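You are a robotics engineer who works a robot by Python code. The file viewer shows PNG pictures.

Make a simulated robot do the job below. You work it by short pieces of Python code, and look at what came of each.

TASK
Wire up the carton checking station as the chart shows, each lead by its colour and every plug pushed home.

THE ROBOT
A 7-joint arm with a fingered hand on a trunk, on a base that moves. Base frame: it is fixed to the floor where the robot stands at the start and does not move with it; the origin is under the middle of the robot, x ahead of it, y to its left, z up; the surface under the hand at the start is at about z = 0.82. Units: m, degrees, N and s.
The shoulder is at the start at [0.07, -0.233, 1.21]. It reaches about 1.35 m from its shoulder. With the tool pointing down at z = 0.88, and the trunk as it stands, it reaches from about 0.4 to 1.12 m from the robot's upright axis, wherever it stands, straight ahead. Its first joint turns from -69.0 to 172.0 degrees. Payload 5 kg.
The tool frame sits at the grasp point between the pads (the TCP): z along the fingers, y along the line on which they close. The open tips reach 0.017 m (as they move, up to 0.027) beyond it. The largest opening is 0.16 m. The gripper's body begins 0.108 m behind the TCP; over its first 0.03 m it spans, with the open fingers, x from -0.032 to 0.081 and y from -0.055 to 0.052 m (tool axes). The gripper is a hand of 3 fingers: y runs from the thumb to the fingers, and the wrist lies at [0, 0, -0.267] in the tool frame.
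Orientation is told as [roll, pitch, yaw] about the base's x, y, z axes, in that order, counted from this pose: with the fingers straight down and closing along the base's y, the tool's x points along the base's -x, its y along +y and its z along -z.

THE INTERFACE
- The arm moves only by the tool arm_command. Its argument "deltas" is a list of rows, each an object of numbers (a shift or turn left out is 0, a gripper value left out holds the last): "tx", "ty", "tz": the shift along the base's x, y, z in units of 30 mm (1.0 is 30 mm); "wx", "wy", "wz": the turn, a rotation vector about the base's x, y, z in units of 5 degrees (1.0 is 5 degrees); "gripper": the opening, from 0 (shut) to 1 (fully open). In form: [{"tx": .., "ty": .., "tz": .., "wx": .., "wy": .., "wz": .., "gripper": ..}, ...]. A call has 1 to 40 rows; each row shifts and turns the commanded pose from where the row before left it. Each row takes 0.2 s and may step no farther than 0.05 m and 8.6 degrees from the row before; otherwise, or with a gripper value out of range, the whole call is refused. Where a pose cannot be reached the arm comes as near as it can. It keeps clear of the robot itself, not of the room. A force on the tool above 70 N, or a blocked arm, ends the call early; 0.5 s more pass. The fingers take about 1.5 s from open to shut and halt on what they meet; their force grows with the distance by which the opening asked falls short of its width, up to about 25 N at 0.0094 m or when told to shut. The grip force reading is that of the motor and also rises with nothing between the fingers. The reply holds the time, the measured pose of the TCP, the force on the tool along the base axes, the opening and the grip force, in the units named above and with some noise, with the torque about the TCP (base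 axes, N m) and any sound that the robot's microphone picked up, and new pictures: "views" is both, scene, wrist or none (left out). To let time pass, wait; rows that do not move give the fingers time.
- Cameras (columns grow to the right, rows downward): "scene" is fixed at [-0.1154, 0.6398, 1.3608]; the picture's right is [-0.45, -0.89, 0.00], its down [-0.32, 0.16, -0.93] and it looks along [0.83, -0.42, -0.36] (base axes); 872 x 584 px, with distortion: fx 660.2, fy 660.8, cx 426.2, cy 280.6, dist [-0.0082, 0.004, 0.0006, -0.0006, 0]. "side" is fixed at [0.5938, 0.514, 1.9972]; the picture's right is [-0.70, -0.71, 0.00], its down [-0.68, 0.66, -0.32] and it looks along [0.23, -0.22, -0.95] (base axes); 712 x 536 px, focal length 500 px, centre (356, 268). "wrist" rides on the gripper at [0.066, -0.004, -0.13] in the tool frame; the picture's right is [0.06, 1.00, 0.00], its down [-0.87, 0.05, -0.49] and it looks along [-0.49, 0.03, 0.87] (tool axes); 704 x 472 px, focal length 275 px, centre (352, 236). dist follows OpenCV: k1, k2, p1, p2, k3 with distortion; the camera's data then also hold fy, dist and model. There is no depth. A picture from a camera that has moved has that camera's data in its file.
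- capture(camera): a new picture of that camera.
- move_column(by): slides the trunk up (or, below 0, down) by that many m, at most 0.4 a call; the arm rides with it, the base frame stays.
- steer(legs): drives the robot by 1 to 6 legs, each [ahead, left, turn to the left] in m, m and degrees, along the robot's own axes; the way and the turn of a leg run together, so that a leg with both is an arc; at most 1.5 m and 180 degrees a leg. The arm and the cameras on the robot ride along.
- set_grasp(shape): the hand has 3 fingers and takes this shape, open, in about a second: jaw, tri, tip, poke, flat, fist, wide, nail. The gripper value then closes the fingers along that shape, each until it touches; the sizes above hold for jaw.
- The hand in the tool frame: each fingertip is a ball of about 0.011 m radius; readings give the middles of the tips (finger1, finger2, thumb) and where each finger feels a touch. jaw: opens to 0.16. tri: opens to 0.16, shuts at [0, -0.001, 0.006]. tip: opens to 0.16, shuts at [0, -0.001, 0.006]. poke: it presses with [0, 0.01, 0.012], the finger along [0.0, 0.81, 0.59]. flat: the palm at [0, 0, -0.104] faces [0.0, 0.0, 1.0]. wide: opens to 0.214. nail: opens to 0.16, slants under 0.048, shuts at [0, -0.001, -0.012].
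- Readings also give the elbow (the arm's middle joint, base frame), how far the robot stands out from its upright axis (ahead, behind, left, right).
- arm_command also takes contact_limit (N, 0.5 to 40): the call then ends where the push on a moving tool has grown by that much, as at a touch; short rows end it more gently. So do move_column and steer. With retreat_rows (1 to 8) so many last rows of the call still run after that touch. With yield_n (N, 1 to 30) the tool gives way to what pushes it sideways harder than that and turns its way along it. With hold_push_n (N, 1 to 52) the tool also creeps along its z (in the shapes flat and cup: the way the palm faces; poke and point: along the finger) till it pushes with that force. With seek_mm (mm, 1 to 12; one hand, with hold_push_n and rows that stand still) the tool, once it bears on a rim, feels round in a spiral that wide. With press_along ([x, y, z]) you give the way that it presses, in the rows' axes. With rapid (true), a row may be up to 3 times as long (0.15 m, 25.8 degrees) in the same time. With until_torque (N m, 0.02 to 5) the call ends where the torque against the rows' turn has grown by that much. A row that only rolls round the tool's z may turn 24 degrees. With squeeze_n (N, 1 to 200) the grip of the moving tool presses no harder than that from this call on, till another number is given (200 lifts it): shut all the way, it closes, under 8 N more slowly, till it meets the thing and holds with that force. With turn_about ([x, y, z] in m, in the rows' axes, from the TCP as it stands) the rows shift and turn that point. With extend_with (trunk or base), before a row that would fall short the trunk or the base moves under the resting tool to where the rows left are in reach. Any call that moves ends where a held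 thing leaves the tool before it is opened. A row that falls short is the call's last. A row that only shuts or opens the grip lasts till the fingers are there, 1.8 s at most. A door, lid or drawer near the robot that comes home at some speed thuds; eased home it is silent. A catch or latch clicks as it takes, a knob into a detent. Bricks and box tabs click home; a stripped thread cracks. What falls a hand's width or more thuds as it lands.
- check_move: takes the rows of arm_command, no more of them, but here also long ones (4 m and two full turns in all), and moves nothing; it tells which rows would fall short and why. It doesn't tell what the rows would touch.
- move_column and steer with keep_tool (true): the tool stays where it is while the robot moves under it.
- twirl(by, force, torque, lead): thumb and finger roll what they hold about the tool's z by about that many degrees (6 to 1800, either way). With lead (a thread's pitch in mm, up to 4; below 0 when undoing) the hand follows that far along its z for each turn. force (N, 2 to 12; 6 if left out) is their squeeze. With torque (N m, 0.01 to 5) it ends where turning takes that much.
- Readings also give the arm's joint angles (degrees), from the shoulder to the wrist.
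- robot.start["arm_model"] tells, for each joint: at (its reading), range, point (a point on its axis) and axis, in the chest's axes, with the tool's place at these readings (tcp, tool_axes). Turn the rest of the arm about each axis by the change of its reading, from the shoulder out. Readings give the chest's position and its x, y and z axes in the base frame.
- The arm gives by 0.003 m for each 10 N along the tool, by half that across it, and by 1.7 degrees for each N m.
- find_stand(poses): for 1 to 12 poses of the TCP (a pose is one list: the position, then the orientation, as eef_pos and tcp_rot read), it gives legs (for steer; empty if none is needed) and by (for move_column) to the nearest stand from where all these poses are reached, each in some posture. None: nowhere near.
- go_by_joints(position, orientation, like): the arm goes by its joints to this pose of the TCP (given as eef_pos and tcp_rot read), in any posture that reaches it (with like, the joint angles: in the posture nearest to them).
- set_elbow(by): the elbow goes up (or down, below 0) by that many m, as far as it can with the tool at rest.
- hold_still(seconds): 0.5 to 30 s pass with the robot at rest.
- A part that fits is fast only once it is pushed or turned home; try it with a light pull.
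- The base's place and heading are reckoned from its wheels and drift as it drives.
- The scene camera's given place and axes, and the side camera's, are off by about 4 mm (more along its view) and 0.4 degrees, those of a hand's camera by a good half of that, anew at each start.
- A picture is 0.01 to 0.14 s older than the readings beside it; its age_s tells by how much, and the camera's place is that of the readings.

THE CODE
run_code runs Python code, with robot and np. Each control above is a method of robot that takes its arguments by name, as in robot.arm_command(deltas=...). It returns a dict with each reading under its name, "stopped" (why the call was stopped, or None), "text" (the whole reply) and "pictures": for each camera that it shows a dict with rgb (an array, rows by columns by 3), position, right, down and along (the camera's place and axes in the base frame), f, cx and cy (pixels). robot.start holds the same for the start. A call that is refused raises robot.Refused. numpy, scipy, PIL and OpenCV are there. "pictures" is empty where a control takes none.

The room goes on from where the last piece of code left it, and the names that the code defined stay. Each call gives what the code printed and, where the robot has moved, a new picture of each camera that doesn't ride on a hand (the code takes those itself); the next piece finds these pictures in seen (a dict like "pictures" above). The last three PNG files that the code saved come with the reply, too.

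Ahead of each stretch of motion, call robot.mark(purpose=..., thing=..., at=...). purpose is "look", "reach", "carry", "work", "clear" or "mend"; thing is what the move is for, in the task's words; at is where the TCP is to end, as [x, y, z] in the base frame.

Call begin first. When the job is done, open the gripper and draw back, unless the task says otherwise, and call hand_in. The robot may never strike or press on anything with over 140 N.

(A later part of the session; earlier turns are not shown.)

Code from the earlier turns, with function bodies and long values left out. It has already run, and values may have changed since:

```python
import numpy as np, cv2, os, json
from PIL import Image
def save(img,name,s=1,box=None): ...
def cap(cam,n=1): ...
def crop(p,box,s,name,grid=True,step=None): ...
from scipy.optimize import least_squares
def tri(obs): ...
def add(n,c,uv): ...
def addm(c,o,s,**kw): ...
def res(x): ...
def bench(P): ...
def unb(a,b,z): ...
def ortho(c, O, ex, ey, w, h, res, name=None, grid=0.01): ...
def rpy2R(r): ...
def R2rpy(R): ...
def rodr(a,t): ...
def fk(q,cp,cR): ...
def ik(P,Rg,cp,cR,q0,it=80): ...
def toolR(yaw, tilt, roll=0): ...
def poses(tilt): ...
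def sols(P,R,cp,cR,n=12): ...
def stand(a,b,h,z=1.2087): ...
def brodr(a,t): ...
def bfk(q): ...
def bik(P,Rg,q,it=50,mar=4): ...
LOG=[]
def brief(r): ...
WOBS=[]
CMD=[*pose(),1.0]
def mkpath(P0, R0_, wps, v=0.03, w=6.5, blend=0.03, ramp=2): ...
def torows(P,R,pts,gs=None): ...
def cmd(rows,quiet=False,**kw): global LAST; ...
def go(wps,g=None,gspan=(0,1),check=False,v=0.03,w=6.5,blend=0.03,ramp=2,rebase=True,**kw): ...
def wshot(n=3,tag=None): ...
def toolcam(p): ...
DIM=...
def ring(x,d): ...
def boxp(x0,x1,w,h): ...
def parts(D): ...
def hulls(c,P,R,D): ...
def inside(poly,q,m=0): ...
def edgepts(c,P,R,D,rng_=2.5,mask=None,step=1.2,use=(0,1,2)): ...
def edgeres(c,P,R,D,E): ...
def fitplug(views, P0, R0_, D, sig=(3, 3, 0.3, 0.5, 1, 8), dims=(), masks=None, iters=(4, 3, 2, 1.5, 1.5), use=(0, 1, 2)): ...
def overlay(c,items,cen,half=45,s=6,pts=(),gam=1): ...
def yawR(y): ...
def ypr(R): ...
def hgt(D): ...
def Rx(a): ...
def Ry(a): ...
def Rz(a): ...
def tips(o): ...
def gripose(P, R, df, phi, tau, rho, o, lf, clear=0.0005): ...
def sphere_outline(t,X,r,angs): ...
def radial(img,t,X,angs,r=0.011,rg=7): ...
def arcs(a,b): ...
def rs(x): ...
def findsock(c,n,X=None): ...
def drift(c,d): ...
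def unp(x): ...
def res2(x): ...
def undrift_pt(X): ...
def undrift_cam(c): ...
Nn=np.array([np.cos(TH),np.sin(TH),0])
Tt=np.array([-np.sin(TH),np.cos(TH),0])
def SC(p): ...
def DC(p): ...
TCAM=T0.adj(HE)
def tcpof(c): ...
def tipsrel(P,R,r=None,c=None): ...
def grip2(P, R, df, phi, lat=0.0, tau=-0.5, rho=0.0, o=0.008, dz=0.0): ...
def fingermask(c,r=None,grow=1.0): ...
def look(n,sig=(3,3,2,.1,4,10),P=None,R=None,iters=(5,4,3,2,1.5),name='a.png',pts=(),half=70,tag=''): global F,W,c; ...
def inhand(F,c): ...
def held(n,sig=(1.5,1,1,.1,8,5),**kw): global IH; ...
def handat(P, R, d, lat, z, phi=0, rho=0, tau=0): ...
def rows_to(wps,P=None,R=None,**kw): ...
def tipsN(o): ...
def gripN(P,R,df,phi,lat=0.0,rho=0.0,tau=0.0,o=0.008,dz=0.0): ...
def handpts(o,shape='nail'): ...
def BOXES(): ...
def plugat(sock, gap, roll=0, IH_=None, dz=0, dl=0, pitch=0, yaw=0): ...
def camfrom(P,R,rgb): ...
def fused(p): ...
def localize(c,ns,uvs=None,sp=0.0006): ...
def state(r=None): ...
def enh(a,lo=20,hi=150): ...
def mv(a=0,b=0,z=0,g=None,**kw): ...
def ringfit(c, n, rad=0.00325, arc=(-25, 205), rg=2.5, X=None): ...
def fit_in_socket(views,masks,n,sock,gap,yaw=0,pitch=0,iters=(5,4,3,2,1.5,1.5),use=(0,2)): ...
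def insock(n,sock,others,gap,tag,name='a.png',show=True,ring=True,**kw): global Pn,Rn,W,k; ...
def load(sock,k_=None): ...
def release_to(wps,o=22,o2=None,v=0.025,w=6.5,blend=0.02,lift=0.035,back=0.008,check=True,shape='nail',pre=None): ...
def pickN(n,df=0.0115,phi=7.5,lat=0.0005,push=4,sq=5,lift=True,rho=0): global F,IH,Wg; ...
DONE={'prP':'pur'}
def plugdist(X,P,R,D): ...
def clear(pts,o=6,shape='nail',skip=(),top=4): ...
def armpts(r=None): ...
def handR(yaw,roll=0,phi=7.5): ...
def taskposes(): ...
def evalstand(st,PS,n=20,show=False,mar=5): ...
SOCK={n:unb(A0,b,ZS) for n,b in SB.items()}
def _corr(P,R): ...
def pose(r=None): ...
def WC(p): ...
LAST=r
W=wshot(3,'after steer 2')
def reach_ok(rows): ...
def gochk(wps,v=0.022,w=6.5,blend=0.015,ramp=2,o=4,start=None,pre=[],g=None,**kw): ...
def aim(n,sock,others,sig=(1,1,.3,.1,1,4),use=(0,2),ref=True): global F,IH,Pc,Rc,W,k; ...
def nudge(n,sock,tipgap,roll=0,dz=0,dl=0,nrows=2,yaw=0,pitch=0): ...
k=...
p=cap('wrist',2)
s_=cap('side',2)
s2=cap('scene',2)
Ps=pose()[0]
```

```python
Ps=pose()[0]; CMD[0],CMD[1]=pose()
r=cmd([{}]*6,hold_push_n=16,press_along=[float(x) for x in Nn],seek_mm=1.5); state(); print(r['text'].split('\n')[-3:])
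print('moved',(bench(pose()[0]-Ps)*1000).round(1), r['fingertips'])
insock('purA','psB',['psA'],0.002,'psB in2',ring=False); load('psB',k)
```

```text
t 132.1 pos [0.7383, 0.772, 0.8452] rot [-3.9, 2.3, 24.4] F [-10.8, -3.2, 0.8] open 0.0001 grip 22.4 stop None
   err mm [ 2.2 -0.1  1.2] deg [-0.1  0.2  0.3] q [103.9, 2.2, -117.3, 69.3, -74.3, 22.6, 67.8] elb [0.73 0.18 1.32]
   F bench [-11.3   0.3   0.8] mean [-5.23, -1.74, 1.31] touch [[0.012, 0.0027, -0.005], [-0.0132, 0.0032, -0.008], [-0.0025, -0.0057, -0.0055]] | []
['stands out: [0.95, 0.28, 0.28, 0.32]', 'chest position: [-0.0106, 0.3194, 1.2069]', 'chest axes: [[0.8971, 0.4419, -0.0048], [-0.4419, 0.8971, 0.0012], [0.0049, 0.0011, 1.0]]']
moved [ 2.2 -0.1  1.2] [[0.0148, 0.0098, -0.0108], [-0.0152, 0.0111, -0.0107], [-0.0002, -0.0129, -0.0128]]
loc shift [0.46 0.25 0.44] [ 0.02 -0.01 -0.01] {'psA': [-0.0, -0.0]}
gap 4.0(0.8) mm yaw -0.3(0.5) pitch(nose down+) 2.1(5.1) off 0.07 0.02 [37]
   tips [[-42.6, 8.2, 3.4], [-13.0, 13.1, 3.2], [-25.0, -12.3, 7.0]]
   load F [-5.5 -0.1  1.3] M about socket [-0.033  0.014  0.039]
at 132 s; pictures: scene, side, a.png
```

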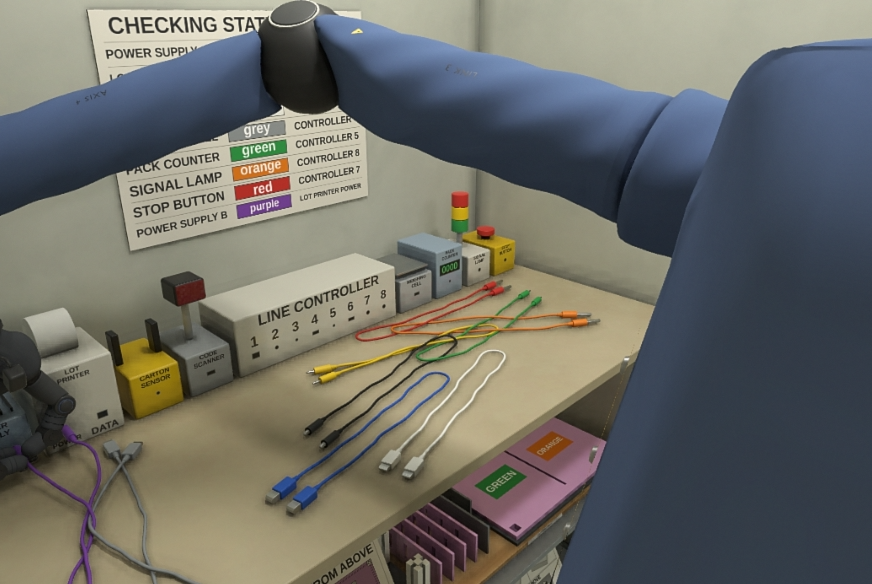

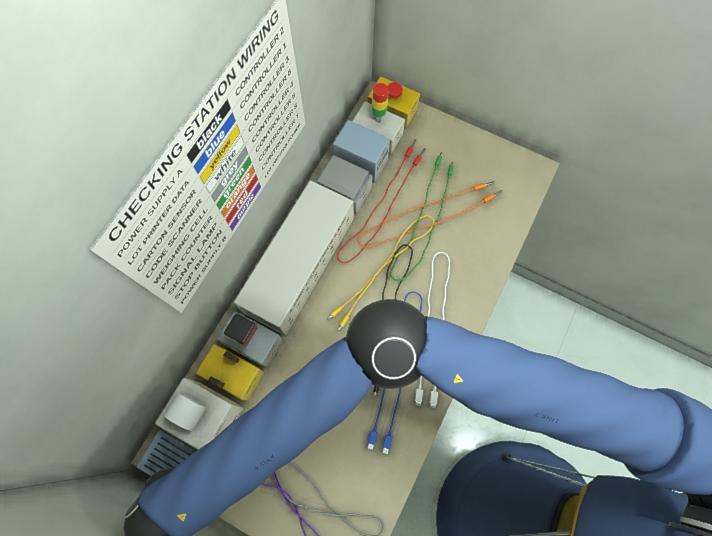

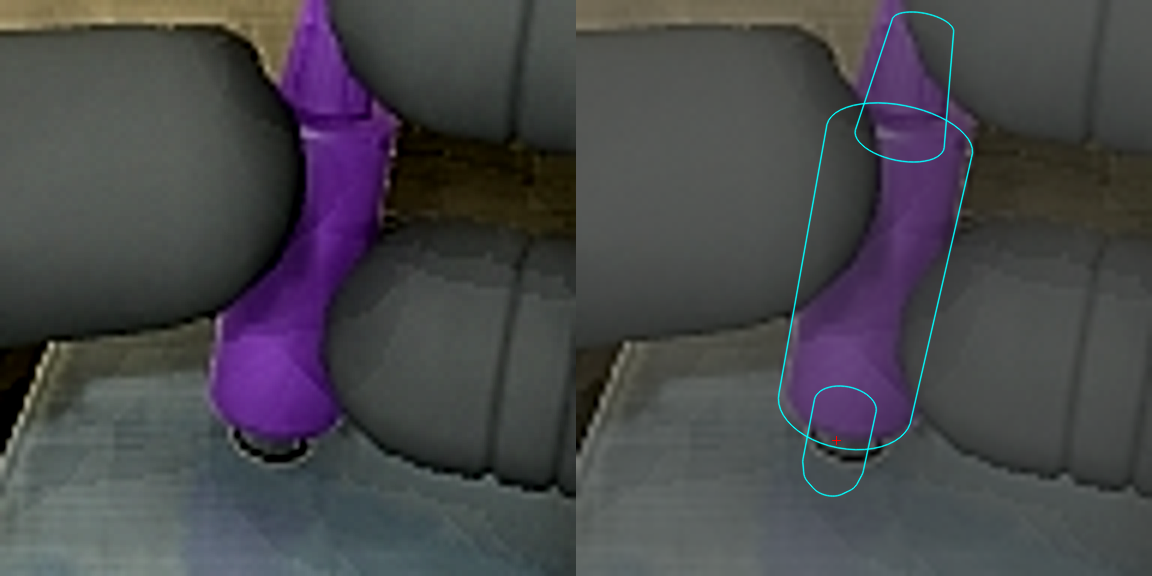

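```python
print(LAST['text']); print({k_:v for k_,v in LAST.items() if k_ not in('pictures','text')}.keys())
k=fused(W); uv=ringfit(k,'psB',rad=0.00325,arc=(20,160)); k=localize(k,['psB'],{'psB':uv})
Pn,Rn=fit_in_socket([k],[fingermask(k)],'purA','psB',0.005); print('   tips',tipsrel(Pn,Rn,LAST,k).tolist())
Image.fromarray(np.hstack([enh(overlay(k,[],Pn-Rn[:,0]*.012,48,6)),overlay(k,[(Pn,Rn,DIM['pur'])],Pn-Rn[:,0]*.012,48,6,pts=[SOCK['psB']],gam=.8)])).save('a.png')
sc=SC(cap('scene',3)); 
Image.fromarray(np.hstack([overlay(sc,[],SOCK['psB']-Nn*.02+Tt*(-0.02),45,6),overlay(sc,[(Pn,Rn,DIM['pur']),(SOCK['prP'],yawR(0),DIM['pur'])],SOCK['psB']-Nn*.02+Tt*(-0.02),45,6)])).save('b.png')
```

```text
t: 132.1
eef_pos: [0.7383, 0.772, 0.8452]
tcp_rot: [-3.9, 2.3, 24.4]
wrist_force: [-10.8, -3.2, 0.8]
mean force: [-5.23, -1.74, 1.31]
ft_torque: [-0.01, -0.08, 0.05]
opening: 0.0001
finger_force: 22.4
shape: nail
fingertips: [[0.0148, 0.0098, -0.0108], [-0.0152, 0.0111, -0.0107], [-0.0002, -0.0129, -0.0128]]
touch: [[0.012, 0.0027, -0.005], [-0.0132, 0.0032, -0.008], [-0.0025, -0.0057, -0.0055]]
joint angles: [103.9, 2.2, -117.3, 69.3, -74.3, 22.6, 67.8]
elbow: [0.6372, 0.3923, 1.3231]
joints allow a turn about the tool's z of: [110.0, -260.0]
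the tool went since the first touch: [0.002, -0.0002, 0.0007]
trunk travel left (down, up): [-0.597, 0.343]
robot x, y, heading: [-0.019, 0.3162, 26.2]
stands out: [0.95, 0.28, 0.28, 0.32]
chest position: [-0.0106, 0.3194, 1.2069]
chest axes: [[0.8971, 0.4419, -0.0048], [-0.4419, 0.8971, 0.0012], [0.0049, 0.0011, 1.0]]
dict_keys(['stopped', 't', 'eef_pos', 'tcp_rot', 'wrist_force', 'mean force', 'ft_torque', 'opening', 'finger_force', 'shape', 'fingertips', 'touch', 'joint angles', 'elbow', "joints allow a turn about the tool's z of", 'the tool went since the first touch', 'trunk travel left (down, up)', 'robot x, y, heading', 'stands out', 'chest position', 'chest axes'])
loc shift [ 0.82 -0.75  0.46] [ 0.01 -0.01 -0.02] {'psB': [0.0, -0.0]}
gap 3.5(1.1) mm yaw 1.8(0.6) pitch(nose down+) 4.7(7.0) off 0.01 0.01 [39]
   tips [[-42.6, 8.9, 1.4], [-12.9, 12.7, 2.5], [-26.0, -12.2, 5.7]]
at 132 s; pictures: a.png, b.png
```

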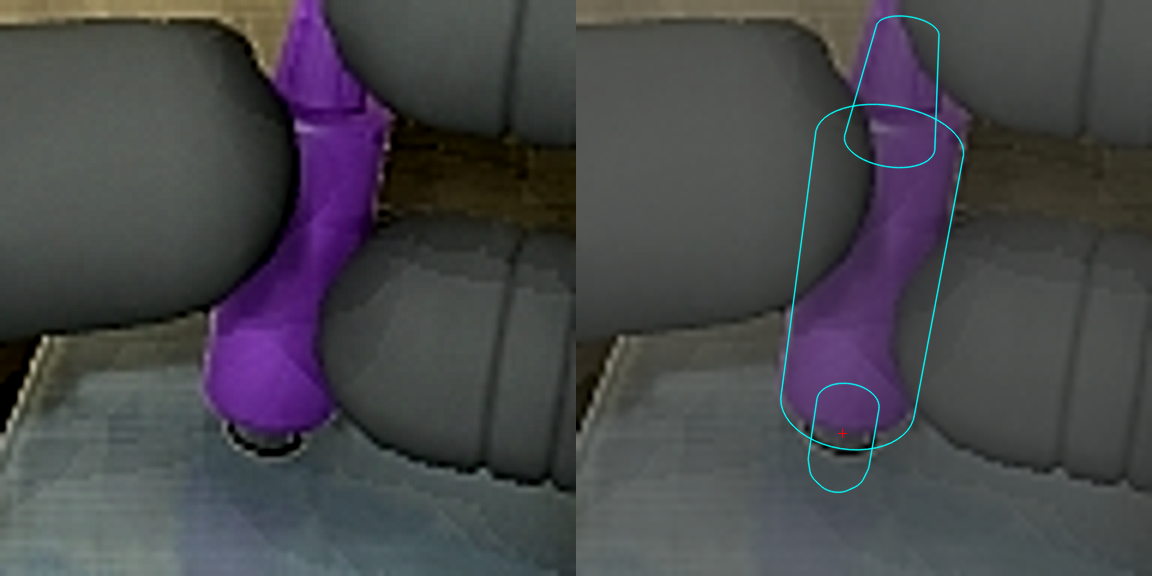

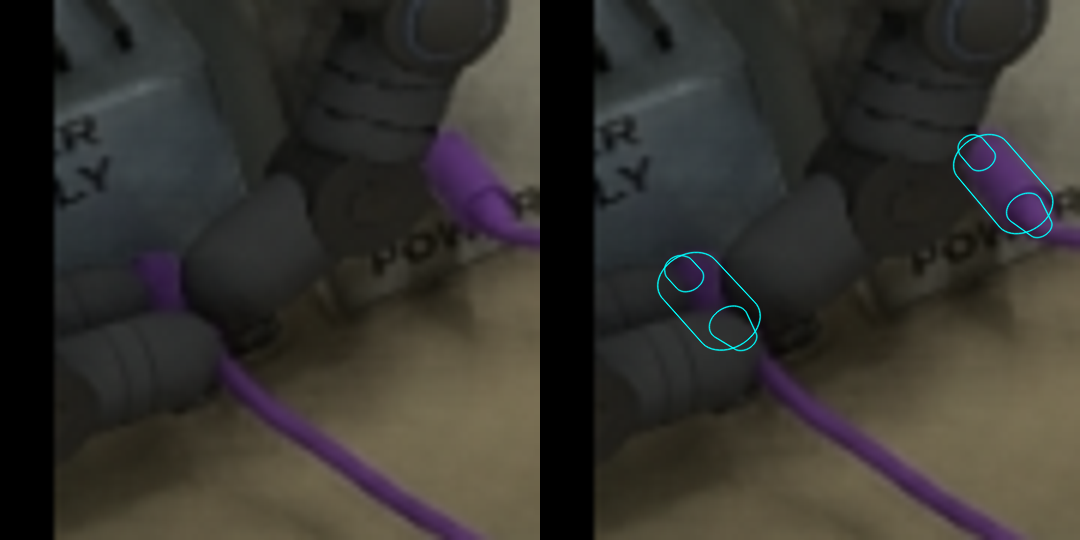

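```python
Ps=pose()[0]; CMD[0],CMD[1]=pose(); Wprev=W
r=cmd([mv(z=-0.4),mv(z=-0.4),{},{},{},{}],hold_push_n=17,press_along=[float(x) for x in Nn]); state(); print(r['text'].split('\n')[-2:])
print('moved',(bench(pose()[0]-Ps)*1000).round(1), r['fingertips'])
W=wshot(3,'psB in3'); k=fused(W)
uv=k.proj(Pn-Rn[:,0]*.012); x0,y0=int(uv[0])-48,int(uv[1])-48
Image.fromarray(np.hstack([enh(crop(w_,(x0,y0,x0+96,y0+96),6,None)) for w_ in (Wprev,W)])).save('a.png')
```

```text
t 133.6 pos [0.7426, 0.7746, 0.8451] rot [-3.9, 2.3, 24.3] F [-17.0, -5.0, 1.7] open 0.0001 grip 21.6 stop None
   err mm [4.9 1.2 0.7] deg [-0.   0.  -0.1] q [103.7, 1.9, -117.5, 68.3, -74.4, 22.9, 67.2] elb [0.73 0.19 1.32]
   F bench [-17.7   0.4   1.7] mean [-12.18, -2.83, 2.27] touch [[0.013, 0.0028, -0.0038], [-0.0138, 0.0044, -0.0087], [-0.0027, -0.0049, -0.0059]] | ['heard: snap']
['chest axes: [[0.8971, 0.4418, -0.0041], [-0.4418, 0.8971, 0.0012], [0.0043, 0.0008, 1.0]]', 'heard: snap']
moved [ 4.9  1.2 -0.1] [[0.0148, 0.0098, -0.0108], [-0.0152, 0.0111, -0.0107], [-0.0002, -0.0129, -0.0128]]
at 134 s; pictures: scene, side, a.png
```

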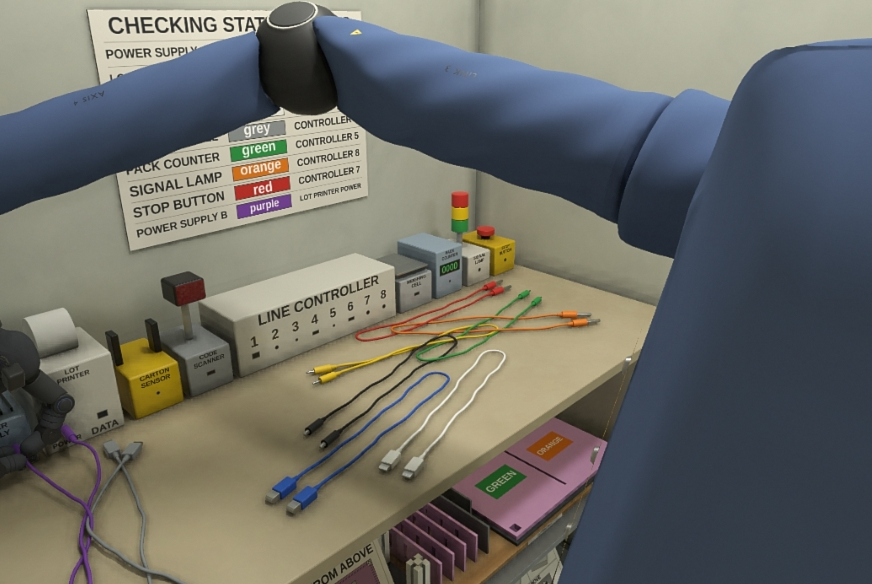

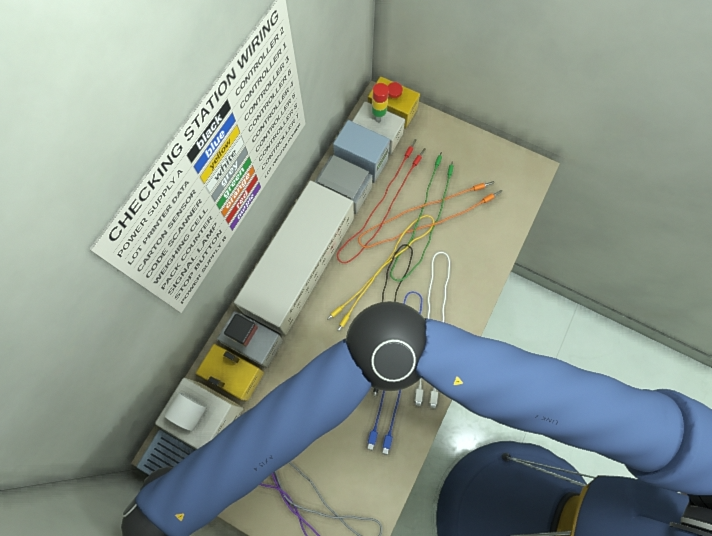

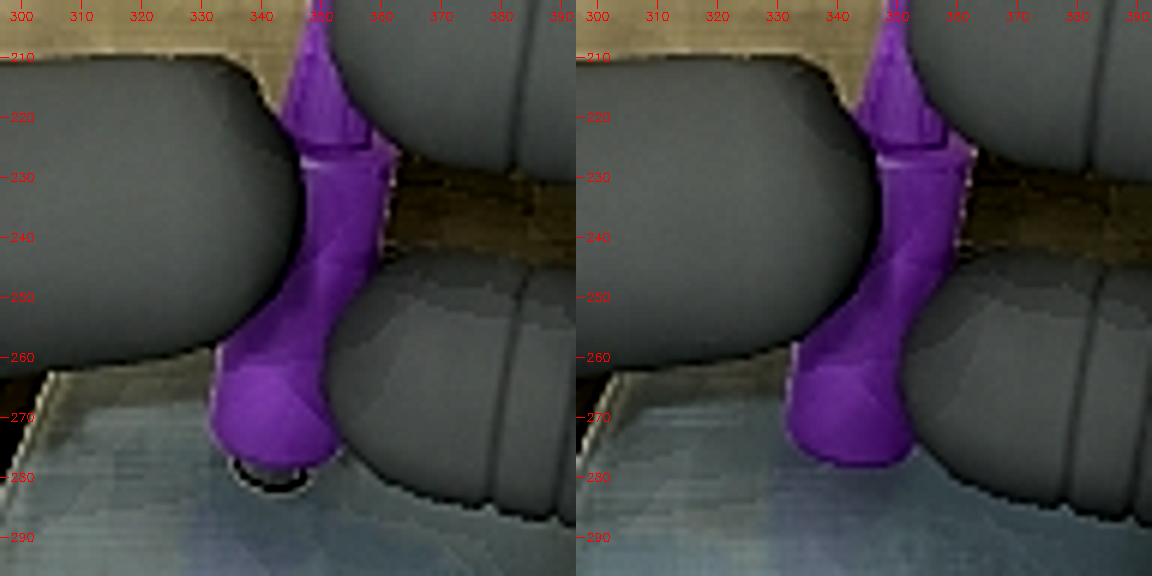

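```python
DONE['psB']='pur'
S_=cap('scene',6); D_=cap('side',6)
crop(S_,(335,285,545,395),6,'a.png',grid=False)
crop(D_,(325,170,465,310),8,'b.png',grid=False)
crop(S_,(0,410,280,584),4.5,'c.png',grid=False)
```

```text
at 134 s; pictures: a.png, b.png, c.png
```

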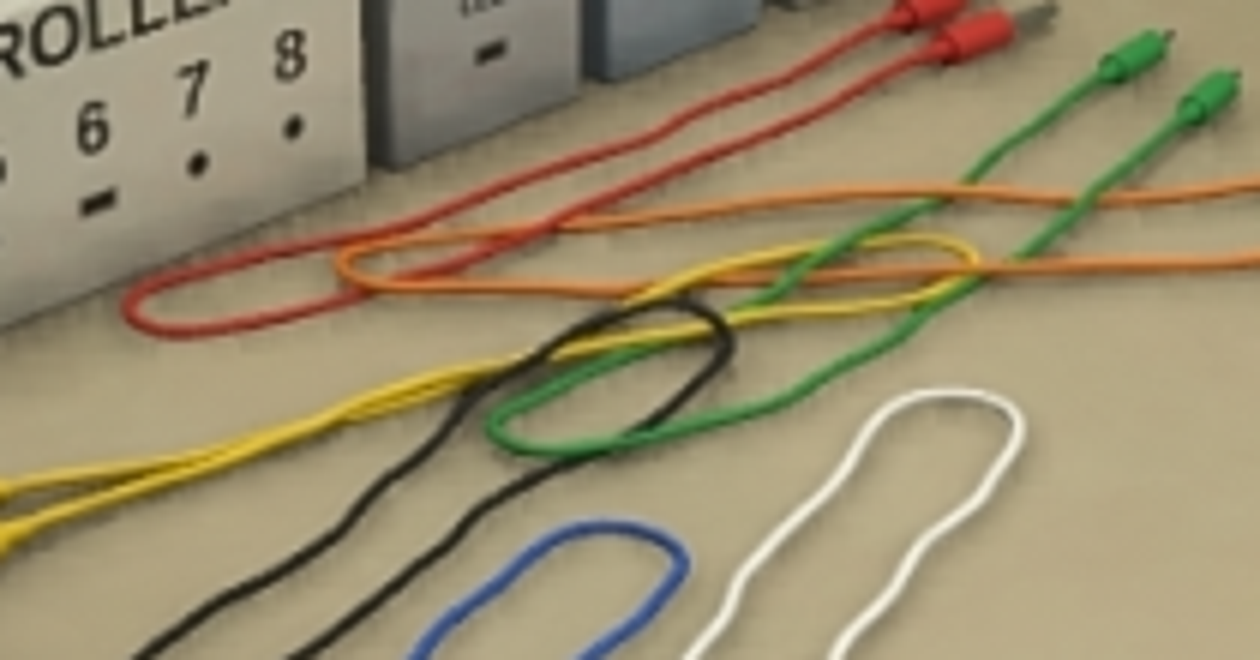

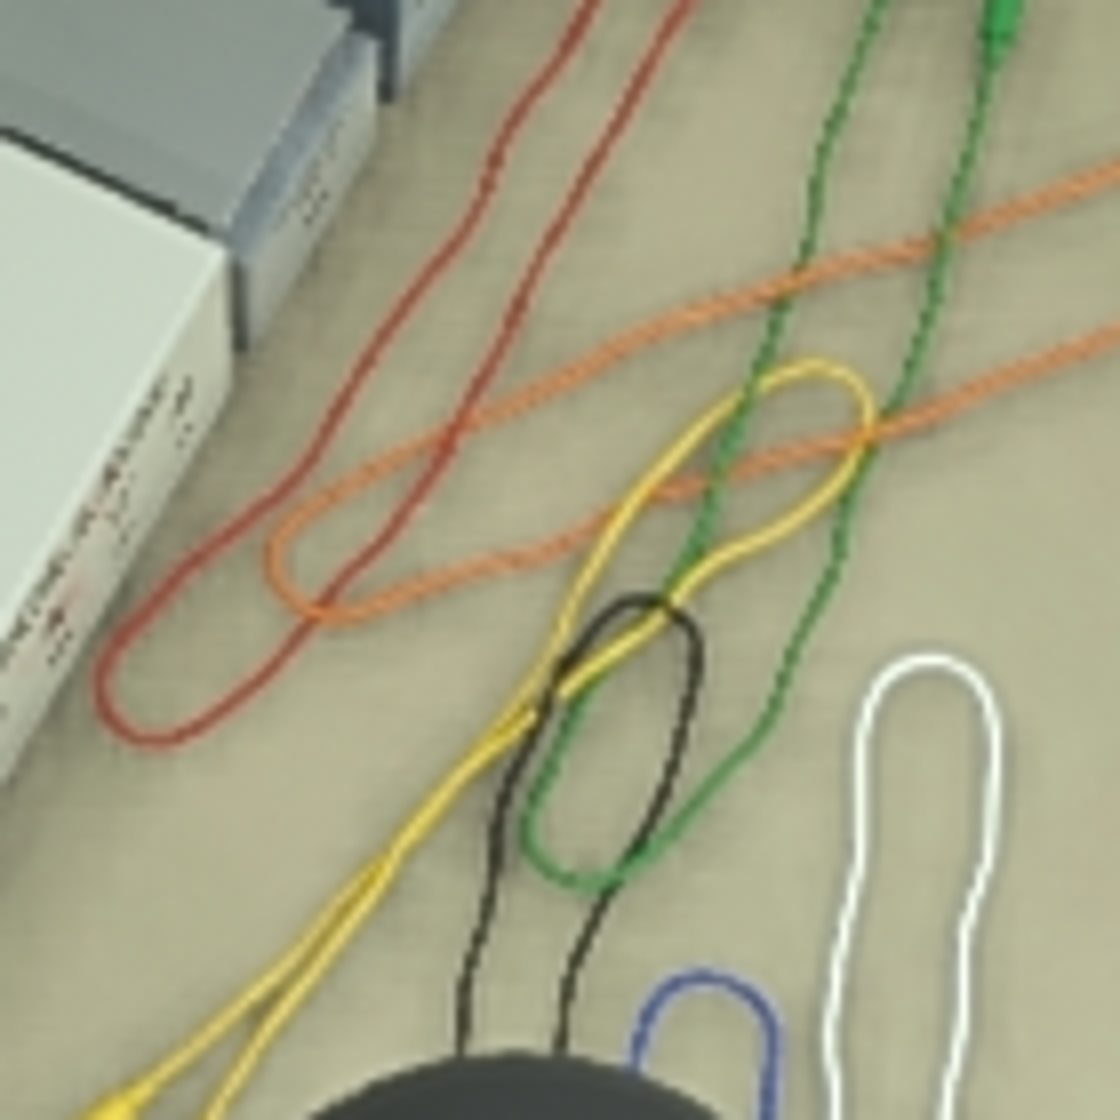

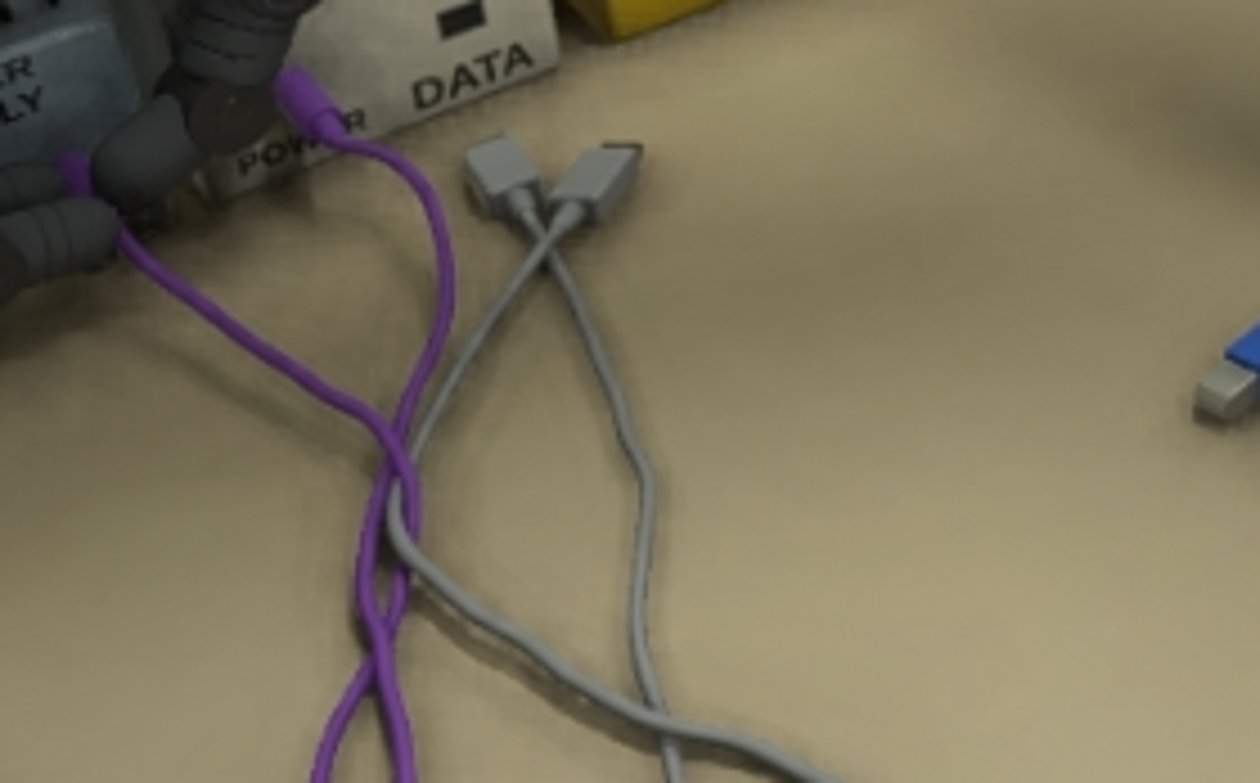

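```python
for i,w_ in enumerate(WOBS): print(i,w_['tag'],w_['r']['shape'],w_['r']['opening'],w_['r']['fingertips'][1:],end=' | \n')
def handov(cam,P,R,o,shape,s=1.5,box=None):
    S,nm=handpts(o,shape); img=cam.rgb
    box=box or (0,0,img.shape[1],img.shape[0]); a=crop(img,box,s,None,False); a=(255*(a/255.)**.7).astype(np.uint8)
    for q,n_ in zip(S,nm):
        if n_.endswith('.00'):
            X=P+R@q[:3]; pts=sphere_outline(cam,X,q[3],np.linspace(0,2*np.pi,40)); cv2.polylines(a,[((pts-box[:2])*s*16).astype(np.int32)],True,(0,255,255),1,cv2.LINE_AA,4)
    return a
k=fused(W); P,R=tcpof(k)
Image.fromarray(handov(k,P,R,1,'nail')).save('a.png')
Image.fromarray(handov(SC(S_),P,R,1,'nail',s=5,box=(0,300,130,500))).save('b.png')
```

```text
0 after steer nail 0.1598 [[-0.015, 0.0899, 0.0057], [0.0004, -0.0926, 0.0047]] | 
1 hover purB nail 0.0291 [[-0.0152, 0.0254, -0.0129], [-0.0001, -0.0271, -0.0137]] | 
2 low purB jaw 0.0222 [[-0.0147, 0.0192, 0.0069], [0.0, -0.0271, 0.0051]] | 
3 low purB 2 jaw 0.0222 [[-0.0147, 0.0192, 0.0069], [0.0, -0.0271, 0.0051]] | 
4 low purB 3 jaw 0.0137 [[-0.0148, 0.018, 0.0066], [0.0005, -0.0192, 0.0053]] | 
5 down purB jaw 0.0145 [[-0.0154, 0.0182, 0.0061], [0.0005, -0.0192, 0.0053]] | 
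6 touch purB jaw 0.0146 [[-0.0154, 0.0182, 0.0061], [0.0005, -0.0192, 0.0053]] | 
7 grip purB jaw 0.0059 [[-0.0144, 0.0106, 0.0049], [0.0001, -0.0109, 0.0031]] | 
8 regrip purB jaw 0.0143 [[-0.0141, 0.0167, 0.0057], [0.0001, -0.0178, 0.0041]] | 
9 grip2 purB jaw 0.0025 [[-0.0159, 0.0085, 0.0051], [0.0, -0.0049, 0.0009]] | 
10 regrip purB jaw 0.0125 [[-0.0147, 0.0171, 0.0071], [0.001, -0.0194, 0.0048]] | 
11 purB jaw 0.0097 [[-0.0158, 0.0127, 0.0043], [0.0002, -0.0131, 0.0033]] | 
12 purB jaw 0.0 [[-0.0149, 0.0082, 0.0059], [-0.0003, -0.01, 0.0055]] | 
13 purB jaw 0.0146 [[-0.0142, 0.0174, 0.0059], [-0.0001, -0.0189, 0.0051]] | 
14 purB jaw 0.0091 [[-0.0152, 0.0128, 0.006], [0.0007, -0.0132, 0.0023]] | 
15 purB jaw 0.0002 [[-0.0155, 0.0083, 0.005], [0.0, -0.0083, 0.0051]] | 
16 purB nail 0.0559 [[-0.0152, 0.0378, -0.006], [0.0, -0.0399, -0.0065]] | 
17 purB nail 0.0559 [[-0.0147, 0.0389, -0.0049], [0.0, -0.0399, -0.0065]] | 
18 purB nail 0.0264 [[-0.0157, 0.0216, -0.0122], [0.0003, -0.0253, -0.0134]] | 
19 purB nail 0.005 [[-0.0147, 0.0109, -0.0117], [0.0003, -0.016, -0.0125]] | 
20 purB nail 0.0049 [[-0.0147, 0.0115, -0.0126], [-0.0003, -0.0153, -0.0135]] | 
21 purB nail 0.0041 [[-0.0145, 0.0104, -0.0122], [-0.0002, -0.0149, -0.0147]] | 
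22 purB nail 0.0042 [[-0.0145, 0.0104, -0.0122], [-0.0002, -0.0149, -0.0147]] | 
23 prP contact nail 0.0042 [[-0.0145, 0.0104, -0.0122], [-0.0002, -0.0149, -0.0147]] | 
24 prP push nail 0.0039 [[-0.0145, 0.0104, -0.0122], [-0.0007, -0.0149, -0.0136]] | 
25 prP open nail 0.01 [[-0.0151, 0.0149, -0.012], [-0.0002, -0.0169, -0.0133]] | 
26 prP regrip nail 0.0021 [[-0.015, 0.0121, -0.0117], [0.0002, -0.0155, -0.0127]] | 
27 prP regrip nail 0.0021 [[-0.015, 0.0121, -0.0117], [-0.0002, -0.0147, -0.0124]] | 
28 prP regrip nail 0.0021 [[-0.015, 0.0121, -0.0117], [-0.0002, -0.0147, -0.0124]] | 
29 prP rear nail 0.0012 [[-0.015, 0.0121, -0.0117], [-0.0006, -0.0138, -0.0135]] | 
30 prP home nail 0.0001 [[-0.015, 0.0121, -0.0117], [-0.0002, -0.0123, -0.0142]] | 
31 prP wiggle nail 0.0001 [[-0.0152, 0.0129, -0.0118], [-0.0002, -0.0123, -0.0142]] | 
32 prP 27N nail 0.0001 [[-0.0149, 0.0125, -0.012], [0.0003, -0.0106, -0.0136]] | 
33 prP raise nail 0.0001 [[-0.0155, 0.013, -0.011], [-0.0001, -0.0123, -0.0133]] | 
34 prP home2 nail 0.0001 [[-0.0155, 0.013, -0.011], [-0.0001, -0.0123, -0.0133]] | 
35 prP pull nail 0.0001 [[-0.0155, 0.013, -0.011], [0.0003, -0.0119, -0.0131]] | 
36 purA nail 0.0208 [[-0.0153, 0.0209, -0.0122], [-0.0001, -0.0229, -0.0132]] | 
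37 purA nail 0.0044 [[-0.0157, 0.0122, -0.0109], [0.0, -0.016, -0.013]] | 
38 purA nail 0.0013 [[-0.0152, 0.0111, -0.0107], [-0.0002, -0.0129, -0.0128]] | 
39 after steer 2 nail 0.0012 [[-0.0152, 0.0111, -0.0107], [-0.0002, -0.0129, -0.0128]] | 
40 aim psB nail 0.0012 [[-0.0152, 0.0111, -0.0107], [-0.0002, -0.0129, -0.0128]] | 
41 aim psB nail 0.0011 [[-0.0152, 0.0111, -0.0107], [-0.0002, -0.0129, -0.0128]] | 
42 psB in1 nail 0.0007 [[-0.0152, 0.0111, -0.0107], [-0.0002, -0.0129, -0.0128]] | 
43 psB in1b nail 0.0007 [[-0.0152, 0.0111, -0.0107], [-0.0002, -0.0129, -0.0128]] | 
44 psB in2 nail 0.0001 [[-0.0152, 0.0111, -0.0107], [-0.0002, -0.0129, -0.0128]] | 
45 psB in3 nail 0.0001 [[-0.0152, 0.0111, -0.0107], [-0.0002, -0.0129, -0.0128]] |
at 134 s; pictures: a.png, b.png
```

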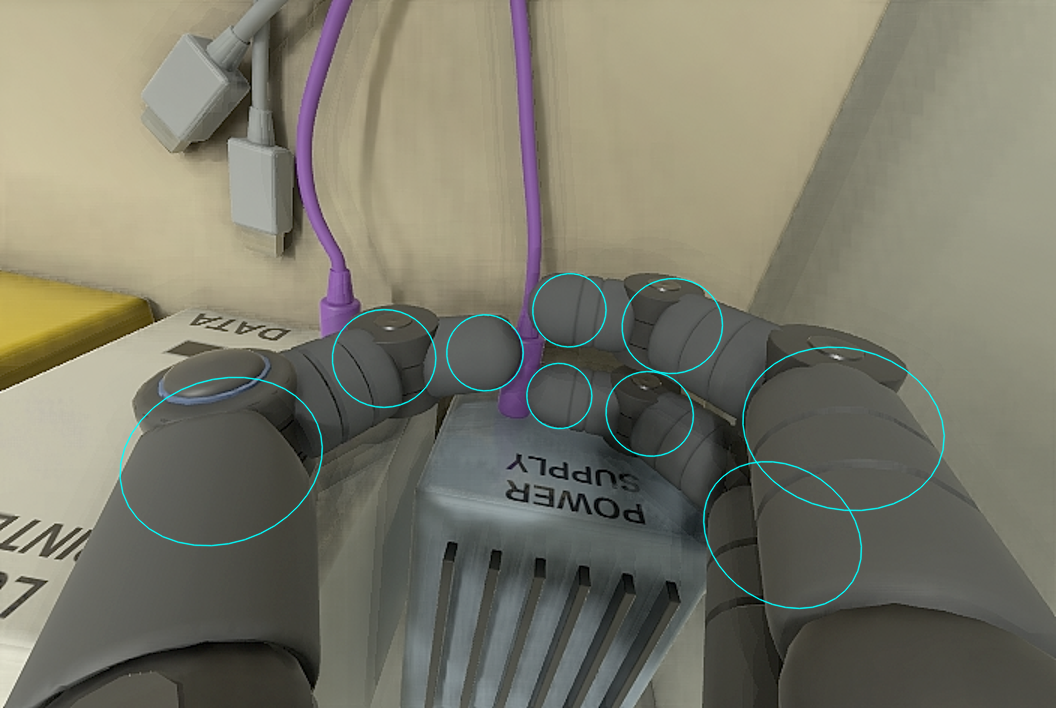

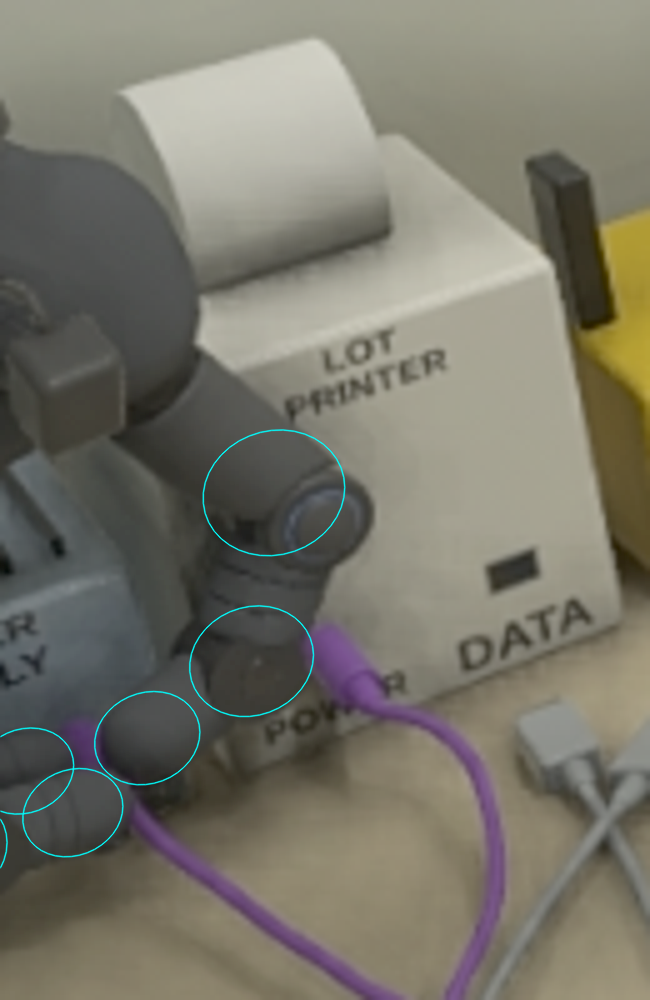

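```python
def strip(i):
    a=crop(WOBS[i]['rgb'],(40,150,680,330),2,None,True,step=20); return (255*(a/255.)**.7).astype(np.uint8)
Image.fromarray(np.vstack([strip(45),strip(36),strip(17)])).save('a.png')
Image.fromarray(np.vstack([strip(14),strip(2),strip(0)])).save('b.png')
for i in (45,36,17,14,2,0): print(i,WOBS[i]['r']['fingertips'])
```

```text
45 [[0.0148, 0.0098, -0.0108], [-0.0152, 0.0111, -0.0107], [-0.0002, -0.0129, -0.0128]]
36 [[0.0155, 0.02, -0.0104], [-0.0153, 0.0209, -0.0122], [-0.0001, -0.0229, -0.0132]]
17 [[0.0152, 0.0388, -0.0058], [-0.0147, 0.0389, -0.0049], [0.0, -0.0399, -0.0065]]
14 [[0.0145, 0.0128, 0.0045], [-0.0152, 0.0128, 0.006], [0.0007, -0.0132, 0.0023]]
2 [[0.0154, 0.0187, 0.0073], [-0.0147, 0.0192, 0.0069], [0.0, -0.0271, 0.0051]]
0 [[0.0156, 0.0902, 0.0059], [-0.015, 0.0899, 0.0057], [0.0004, -0.0926, 0.0047]]
at 134 s; pictures: a.png, b.png
```

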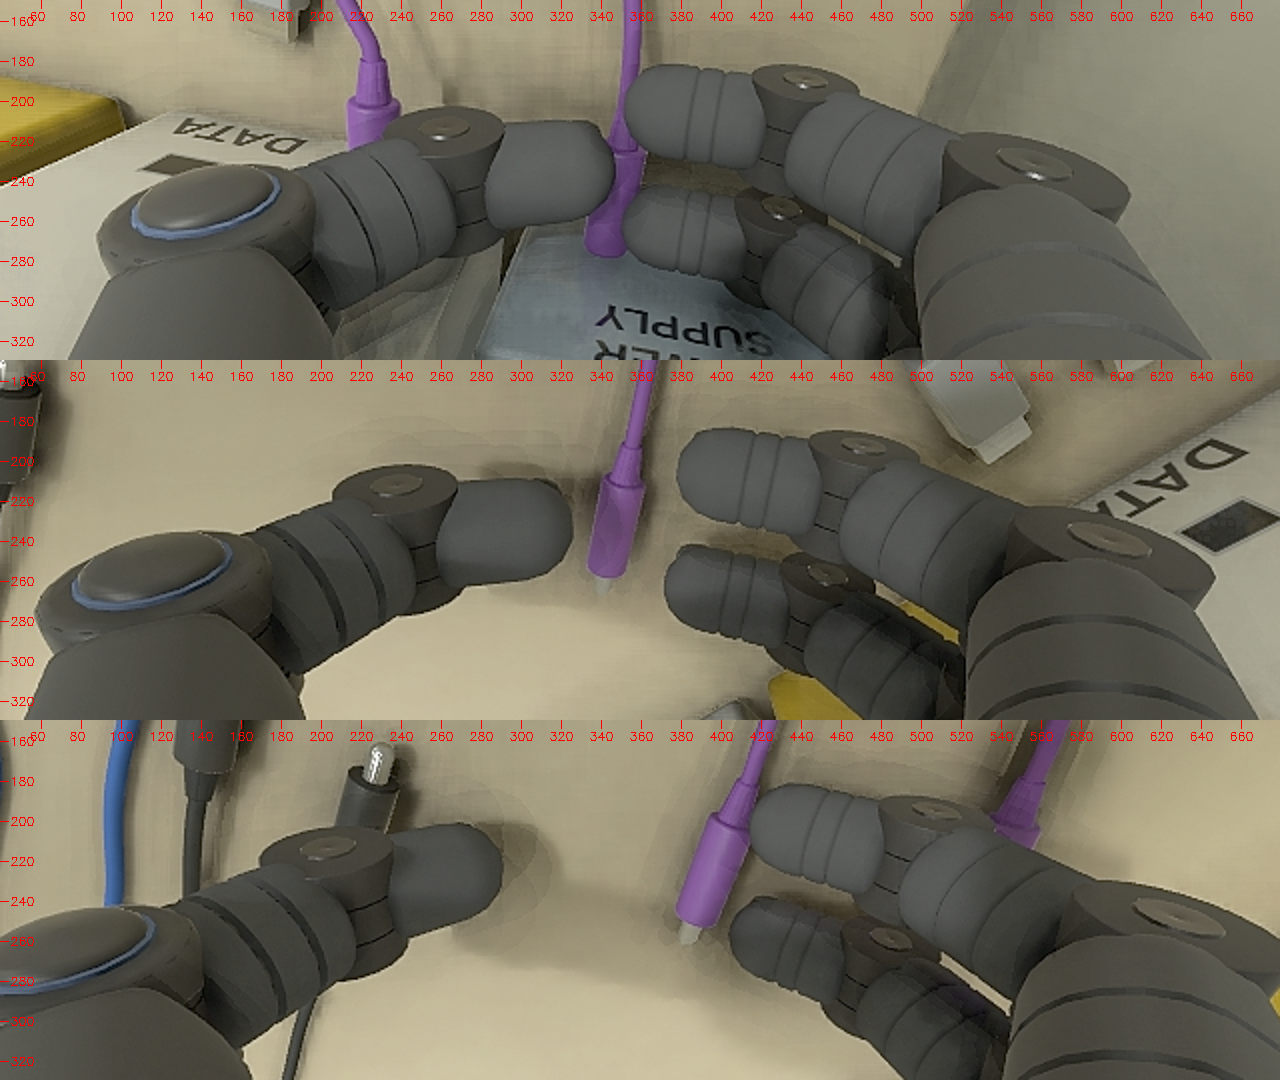

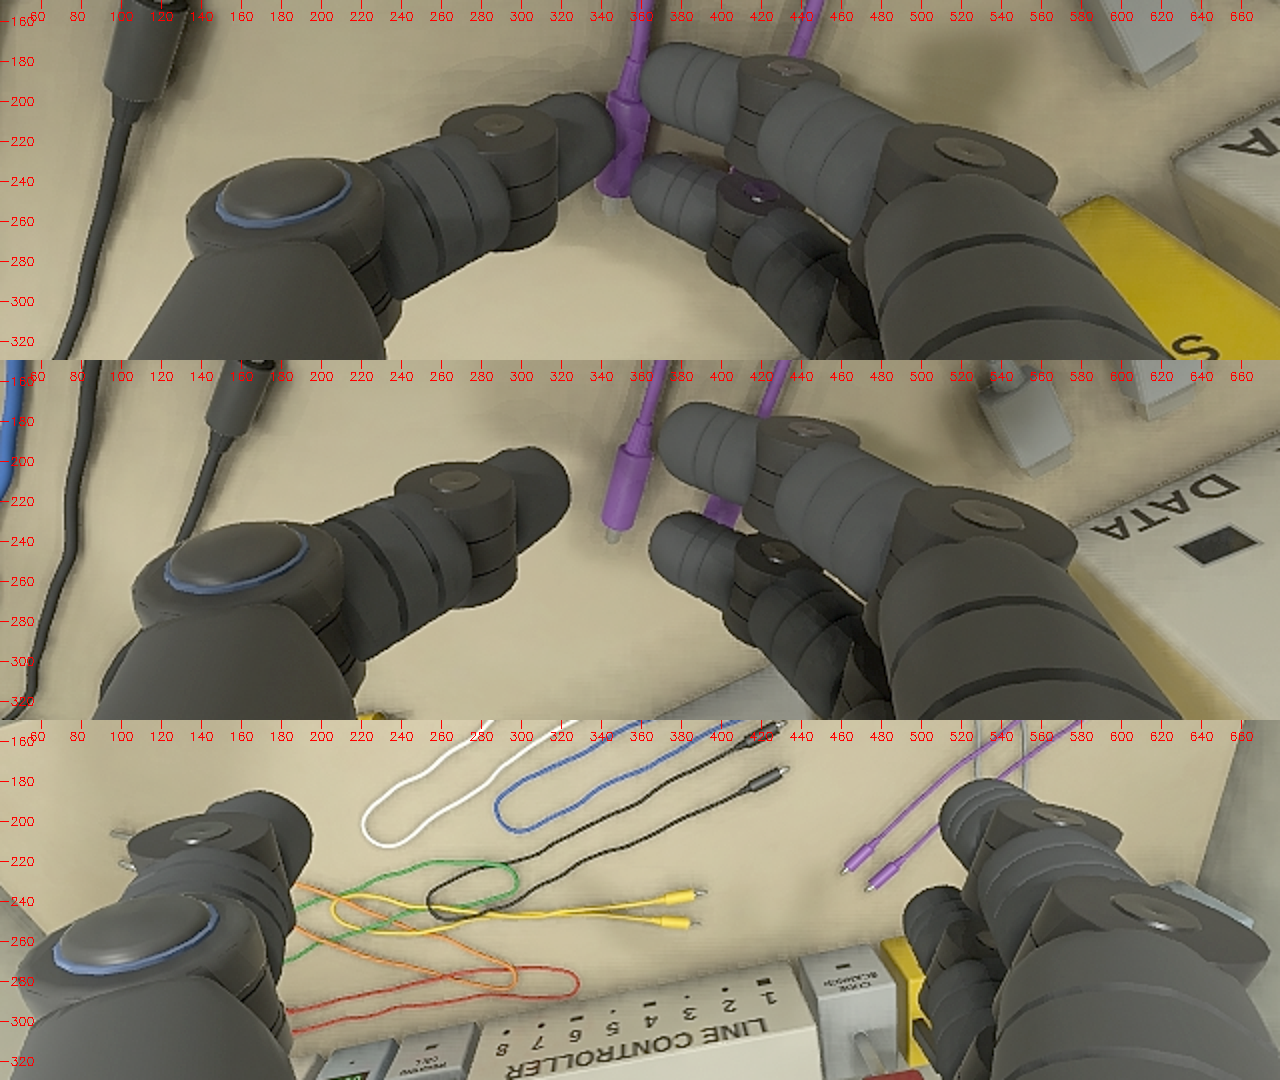

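```python
OBS={45:[(262,215),(142.5,251.5),(442.5,190),(557.5,232.5),(430,254)],36:[(238,213.5),(116,256),(472,193.5),(594,240),(454,257)],17:[(204,214),None,(509,195.5),(629,249),(485,259)],
14:[(289.5,212.5),(181.5,247),(434.5,184),(525,226.5),(421,247)],2:[(267.5,211),(157.5,249),(445,184.5),(535,227.5),(431.5,246)],0:[(140,207.5),(107.5,257.5),(567.5,199),(617.5,246),None]}
def onx(uv,x):
    d=TCAM.R@np.array([(uv[0]-TCAM.cx)/TCAM.f,(uv[1]-TCAM.cy)/TCAM.f,1]); t=(x-TCAM.p[0])/d[0]; return (TCAM.p+t*d)[1:]*1000
print([a for a in dir(TCAM) if not a.startswith('_')], TCAM.p)
```

```text
['R', 'adj', 'copy', 'cx', 'cy', 'd', 'dist', 'f', 'fy', 'onplane', 'onz', 'p', 'proj', 'ray', 'rgb', 'sm'] [ 0.06183534 -0.00288969 -0.12245611]
at 134 s; pictures: none, as the robot has not moved
```

```python
def onx(uv,x):
    d=TCAM.ray(np.array(uv,float)); t=(x-TCAM.p[0])/d[0]; return (TCAM.p+t*d)[1:]*1000
def jts(x,i):
    ob=OBS[i]; ft=np.array(WOBS[i]['r']['fingertips'])[:,1:]*1000
    g=lambda u,xx:None if u is None else onx(u,xx/1000)
    return dict(tt=ft[2],td=g(ob[0],x[0]),tp=g(ob[1],x[1]),ft=ft[0],fd=g(ob[2],15+x[2]),fp=g(ob[3],15+x[3]),f2t=ft[1],f2d=g(ob[4],-15+x[2]))
def fr(x):
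    r=[]; N=np.linalg.norm
    for i in OBS:
        j=jts(x,i); r+=[(N(j['tt']-j['td'])-x[4])/.8,(N(j['ft']-j['fd'])-x[5])/.8,(N(j['fd']-j['fp'])-x[7])/.4,(N(j['fp']-x[12:14])-x[9])/.4]
        if j['tp'] is not None: r+=[(N(j['td']-j['tp'])-x[6])/.4,(N(j['tp']-x[10:12])-x[8])/.4]
        if j['f2d'] is not None: r+=[(N(j['f2t']-j['f2d'])-x[5])/.8,*((j['f2d']-j['fd'])/1.2)]
    return np.r_[r,(x[:4]-[12,15,11,12])/2,(x[8:]-[55,55,-35,-108,35,-108])/8]
so=least_squares(fr,[12,15,11,12,28,28,42,42,55,55,-35,-108,35,-108]); print(so.x.round(1),np.abs(so.fun).max())
for i in OBS: print(i,{k_:None if v is None else v.round(1).tolist() for k_,v in jts(so.x,i).items()})
```

```text
[  12.3   15.1   11.3   12.7   24.9   26.9   42.4   41.9   56.9   58.2
  -37.3 -106.8   36.7 -107.5] 1.5722365743981292
45 {'tt': [-12.9, -12.8], 'td': [-36.7, -21.4], 'tp': [-61.2, -55.3], 'ft': [9.8, -10.8], 'fd': [35.0, -18.7], 'fp': [57.7, -53.7], 'f2t': [11.1, -10.7], 'f2d': [35.9, -19.1]}
36 {'tt': [-22.9, -13.2], 'td': [-46.4, -21.2], 'tp': [-66.6, -58.1], 'ft': [20.0, -10.4], 'fd': [46.0, -20.8], 'fp': [65.8, -57.1], 'f2t': [20.9, -12.2], 'f2d': [46.3, -20.5]}
17 {'tt': [-39.9, -6.5], 'td': [-59.0, -23.3], 'tp': None, 'ft': [38.8, -5.8], 'fd': [60.8, -20.7], 'fp': [72.0, -61.1], 'f2t': [38.9, -4.9], 'f2d': [60.2, -20.9]}
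14 {'tt': [-13.2, 2.3], 'td': [-26.3, -17.6], 'tp': [-51.8, -51.9], 'ft': [12.8, 4.5], 'fd': [33.6, -11.7], 'fp': [49.9, -50.9], 'f2t': [12.8, 6.0], 'f2d': [33.1, -13.4]}
2 {'tt': [-27.1, 5.1], 'td': [-35.5, -17.3], 'tp': [-57.9, -53.6], 'ft': [18.7, 7.3], 'fd': [38.1, -11.5], 'fp': [52.7, -51.2], 'f2t': [19.2, 6.9], 'f2d': [38.4, -12.0]}
0 {'tt': [-92.6, 4.7], 'td': [-85.7, -20.5], 'tp': [-68.3, -59.0], 'ft': [90.2, 5.9], 'fd': [84.2, -20.8], 'fp': [70.0, -59.8], 'f2t': [89.9, 5.7], 'f2d': None}
at 134 s; pictures: none, as the robot has not moved
```

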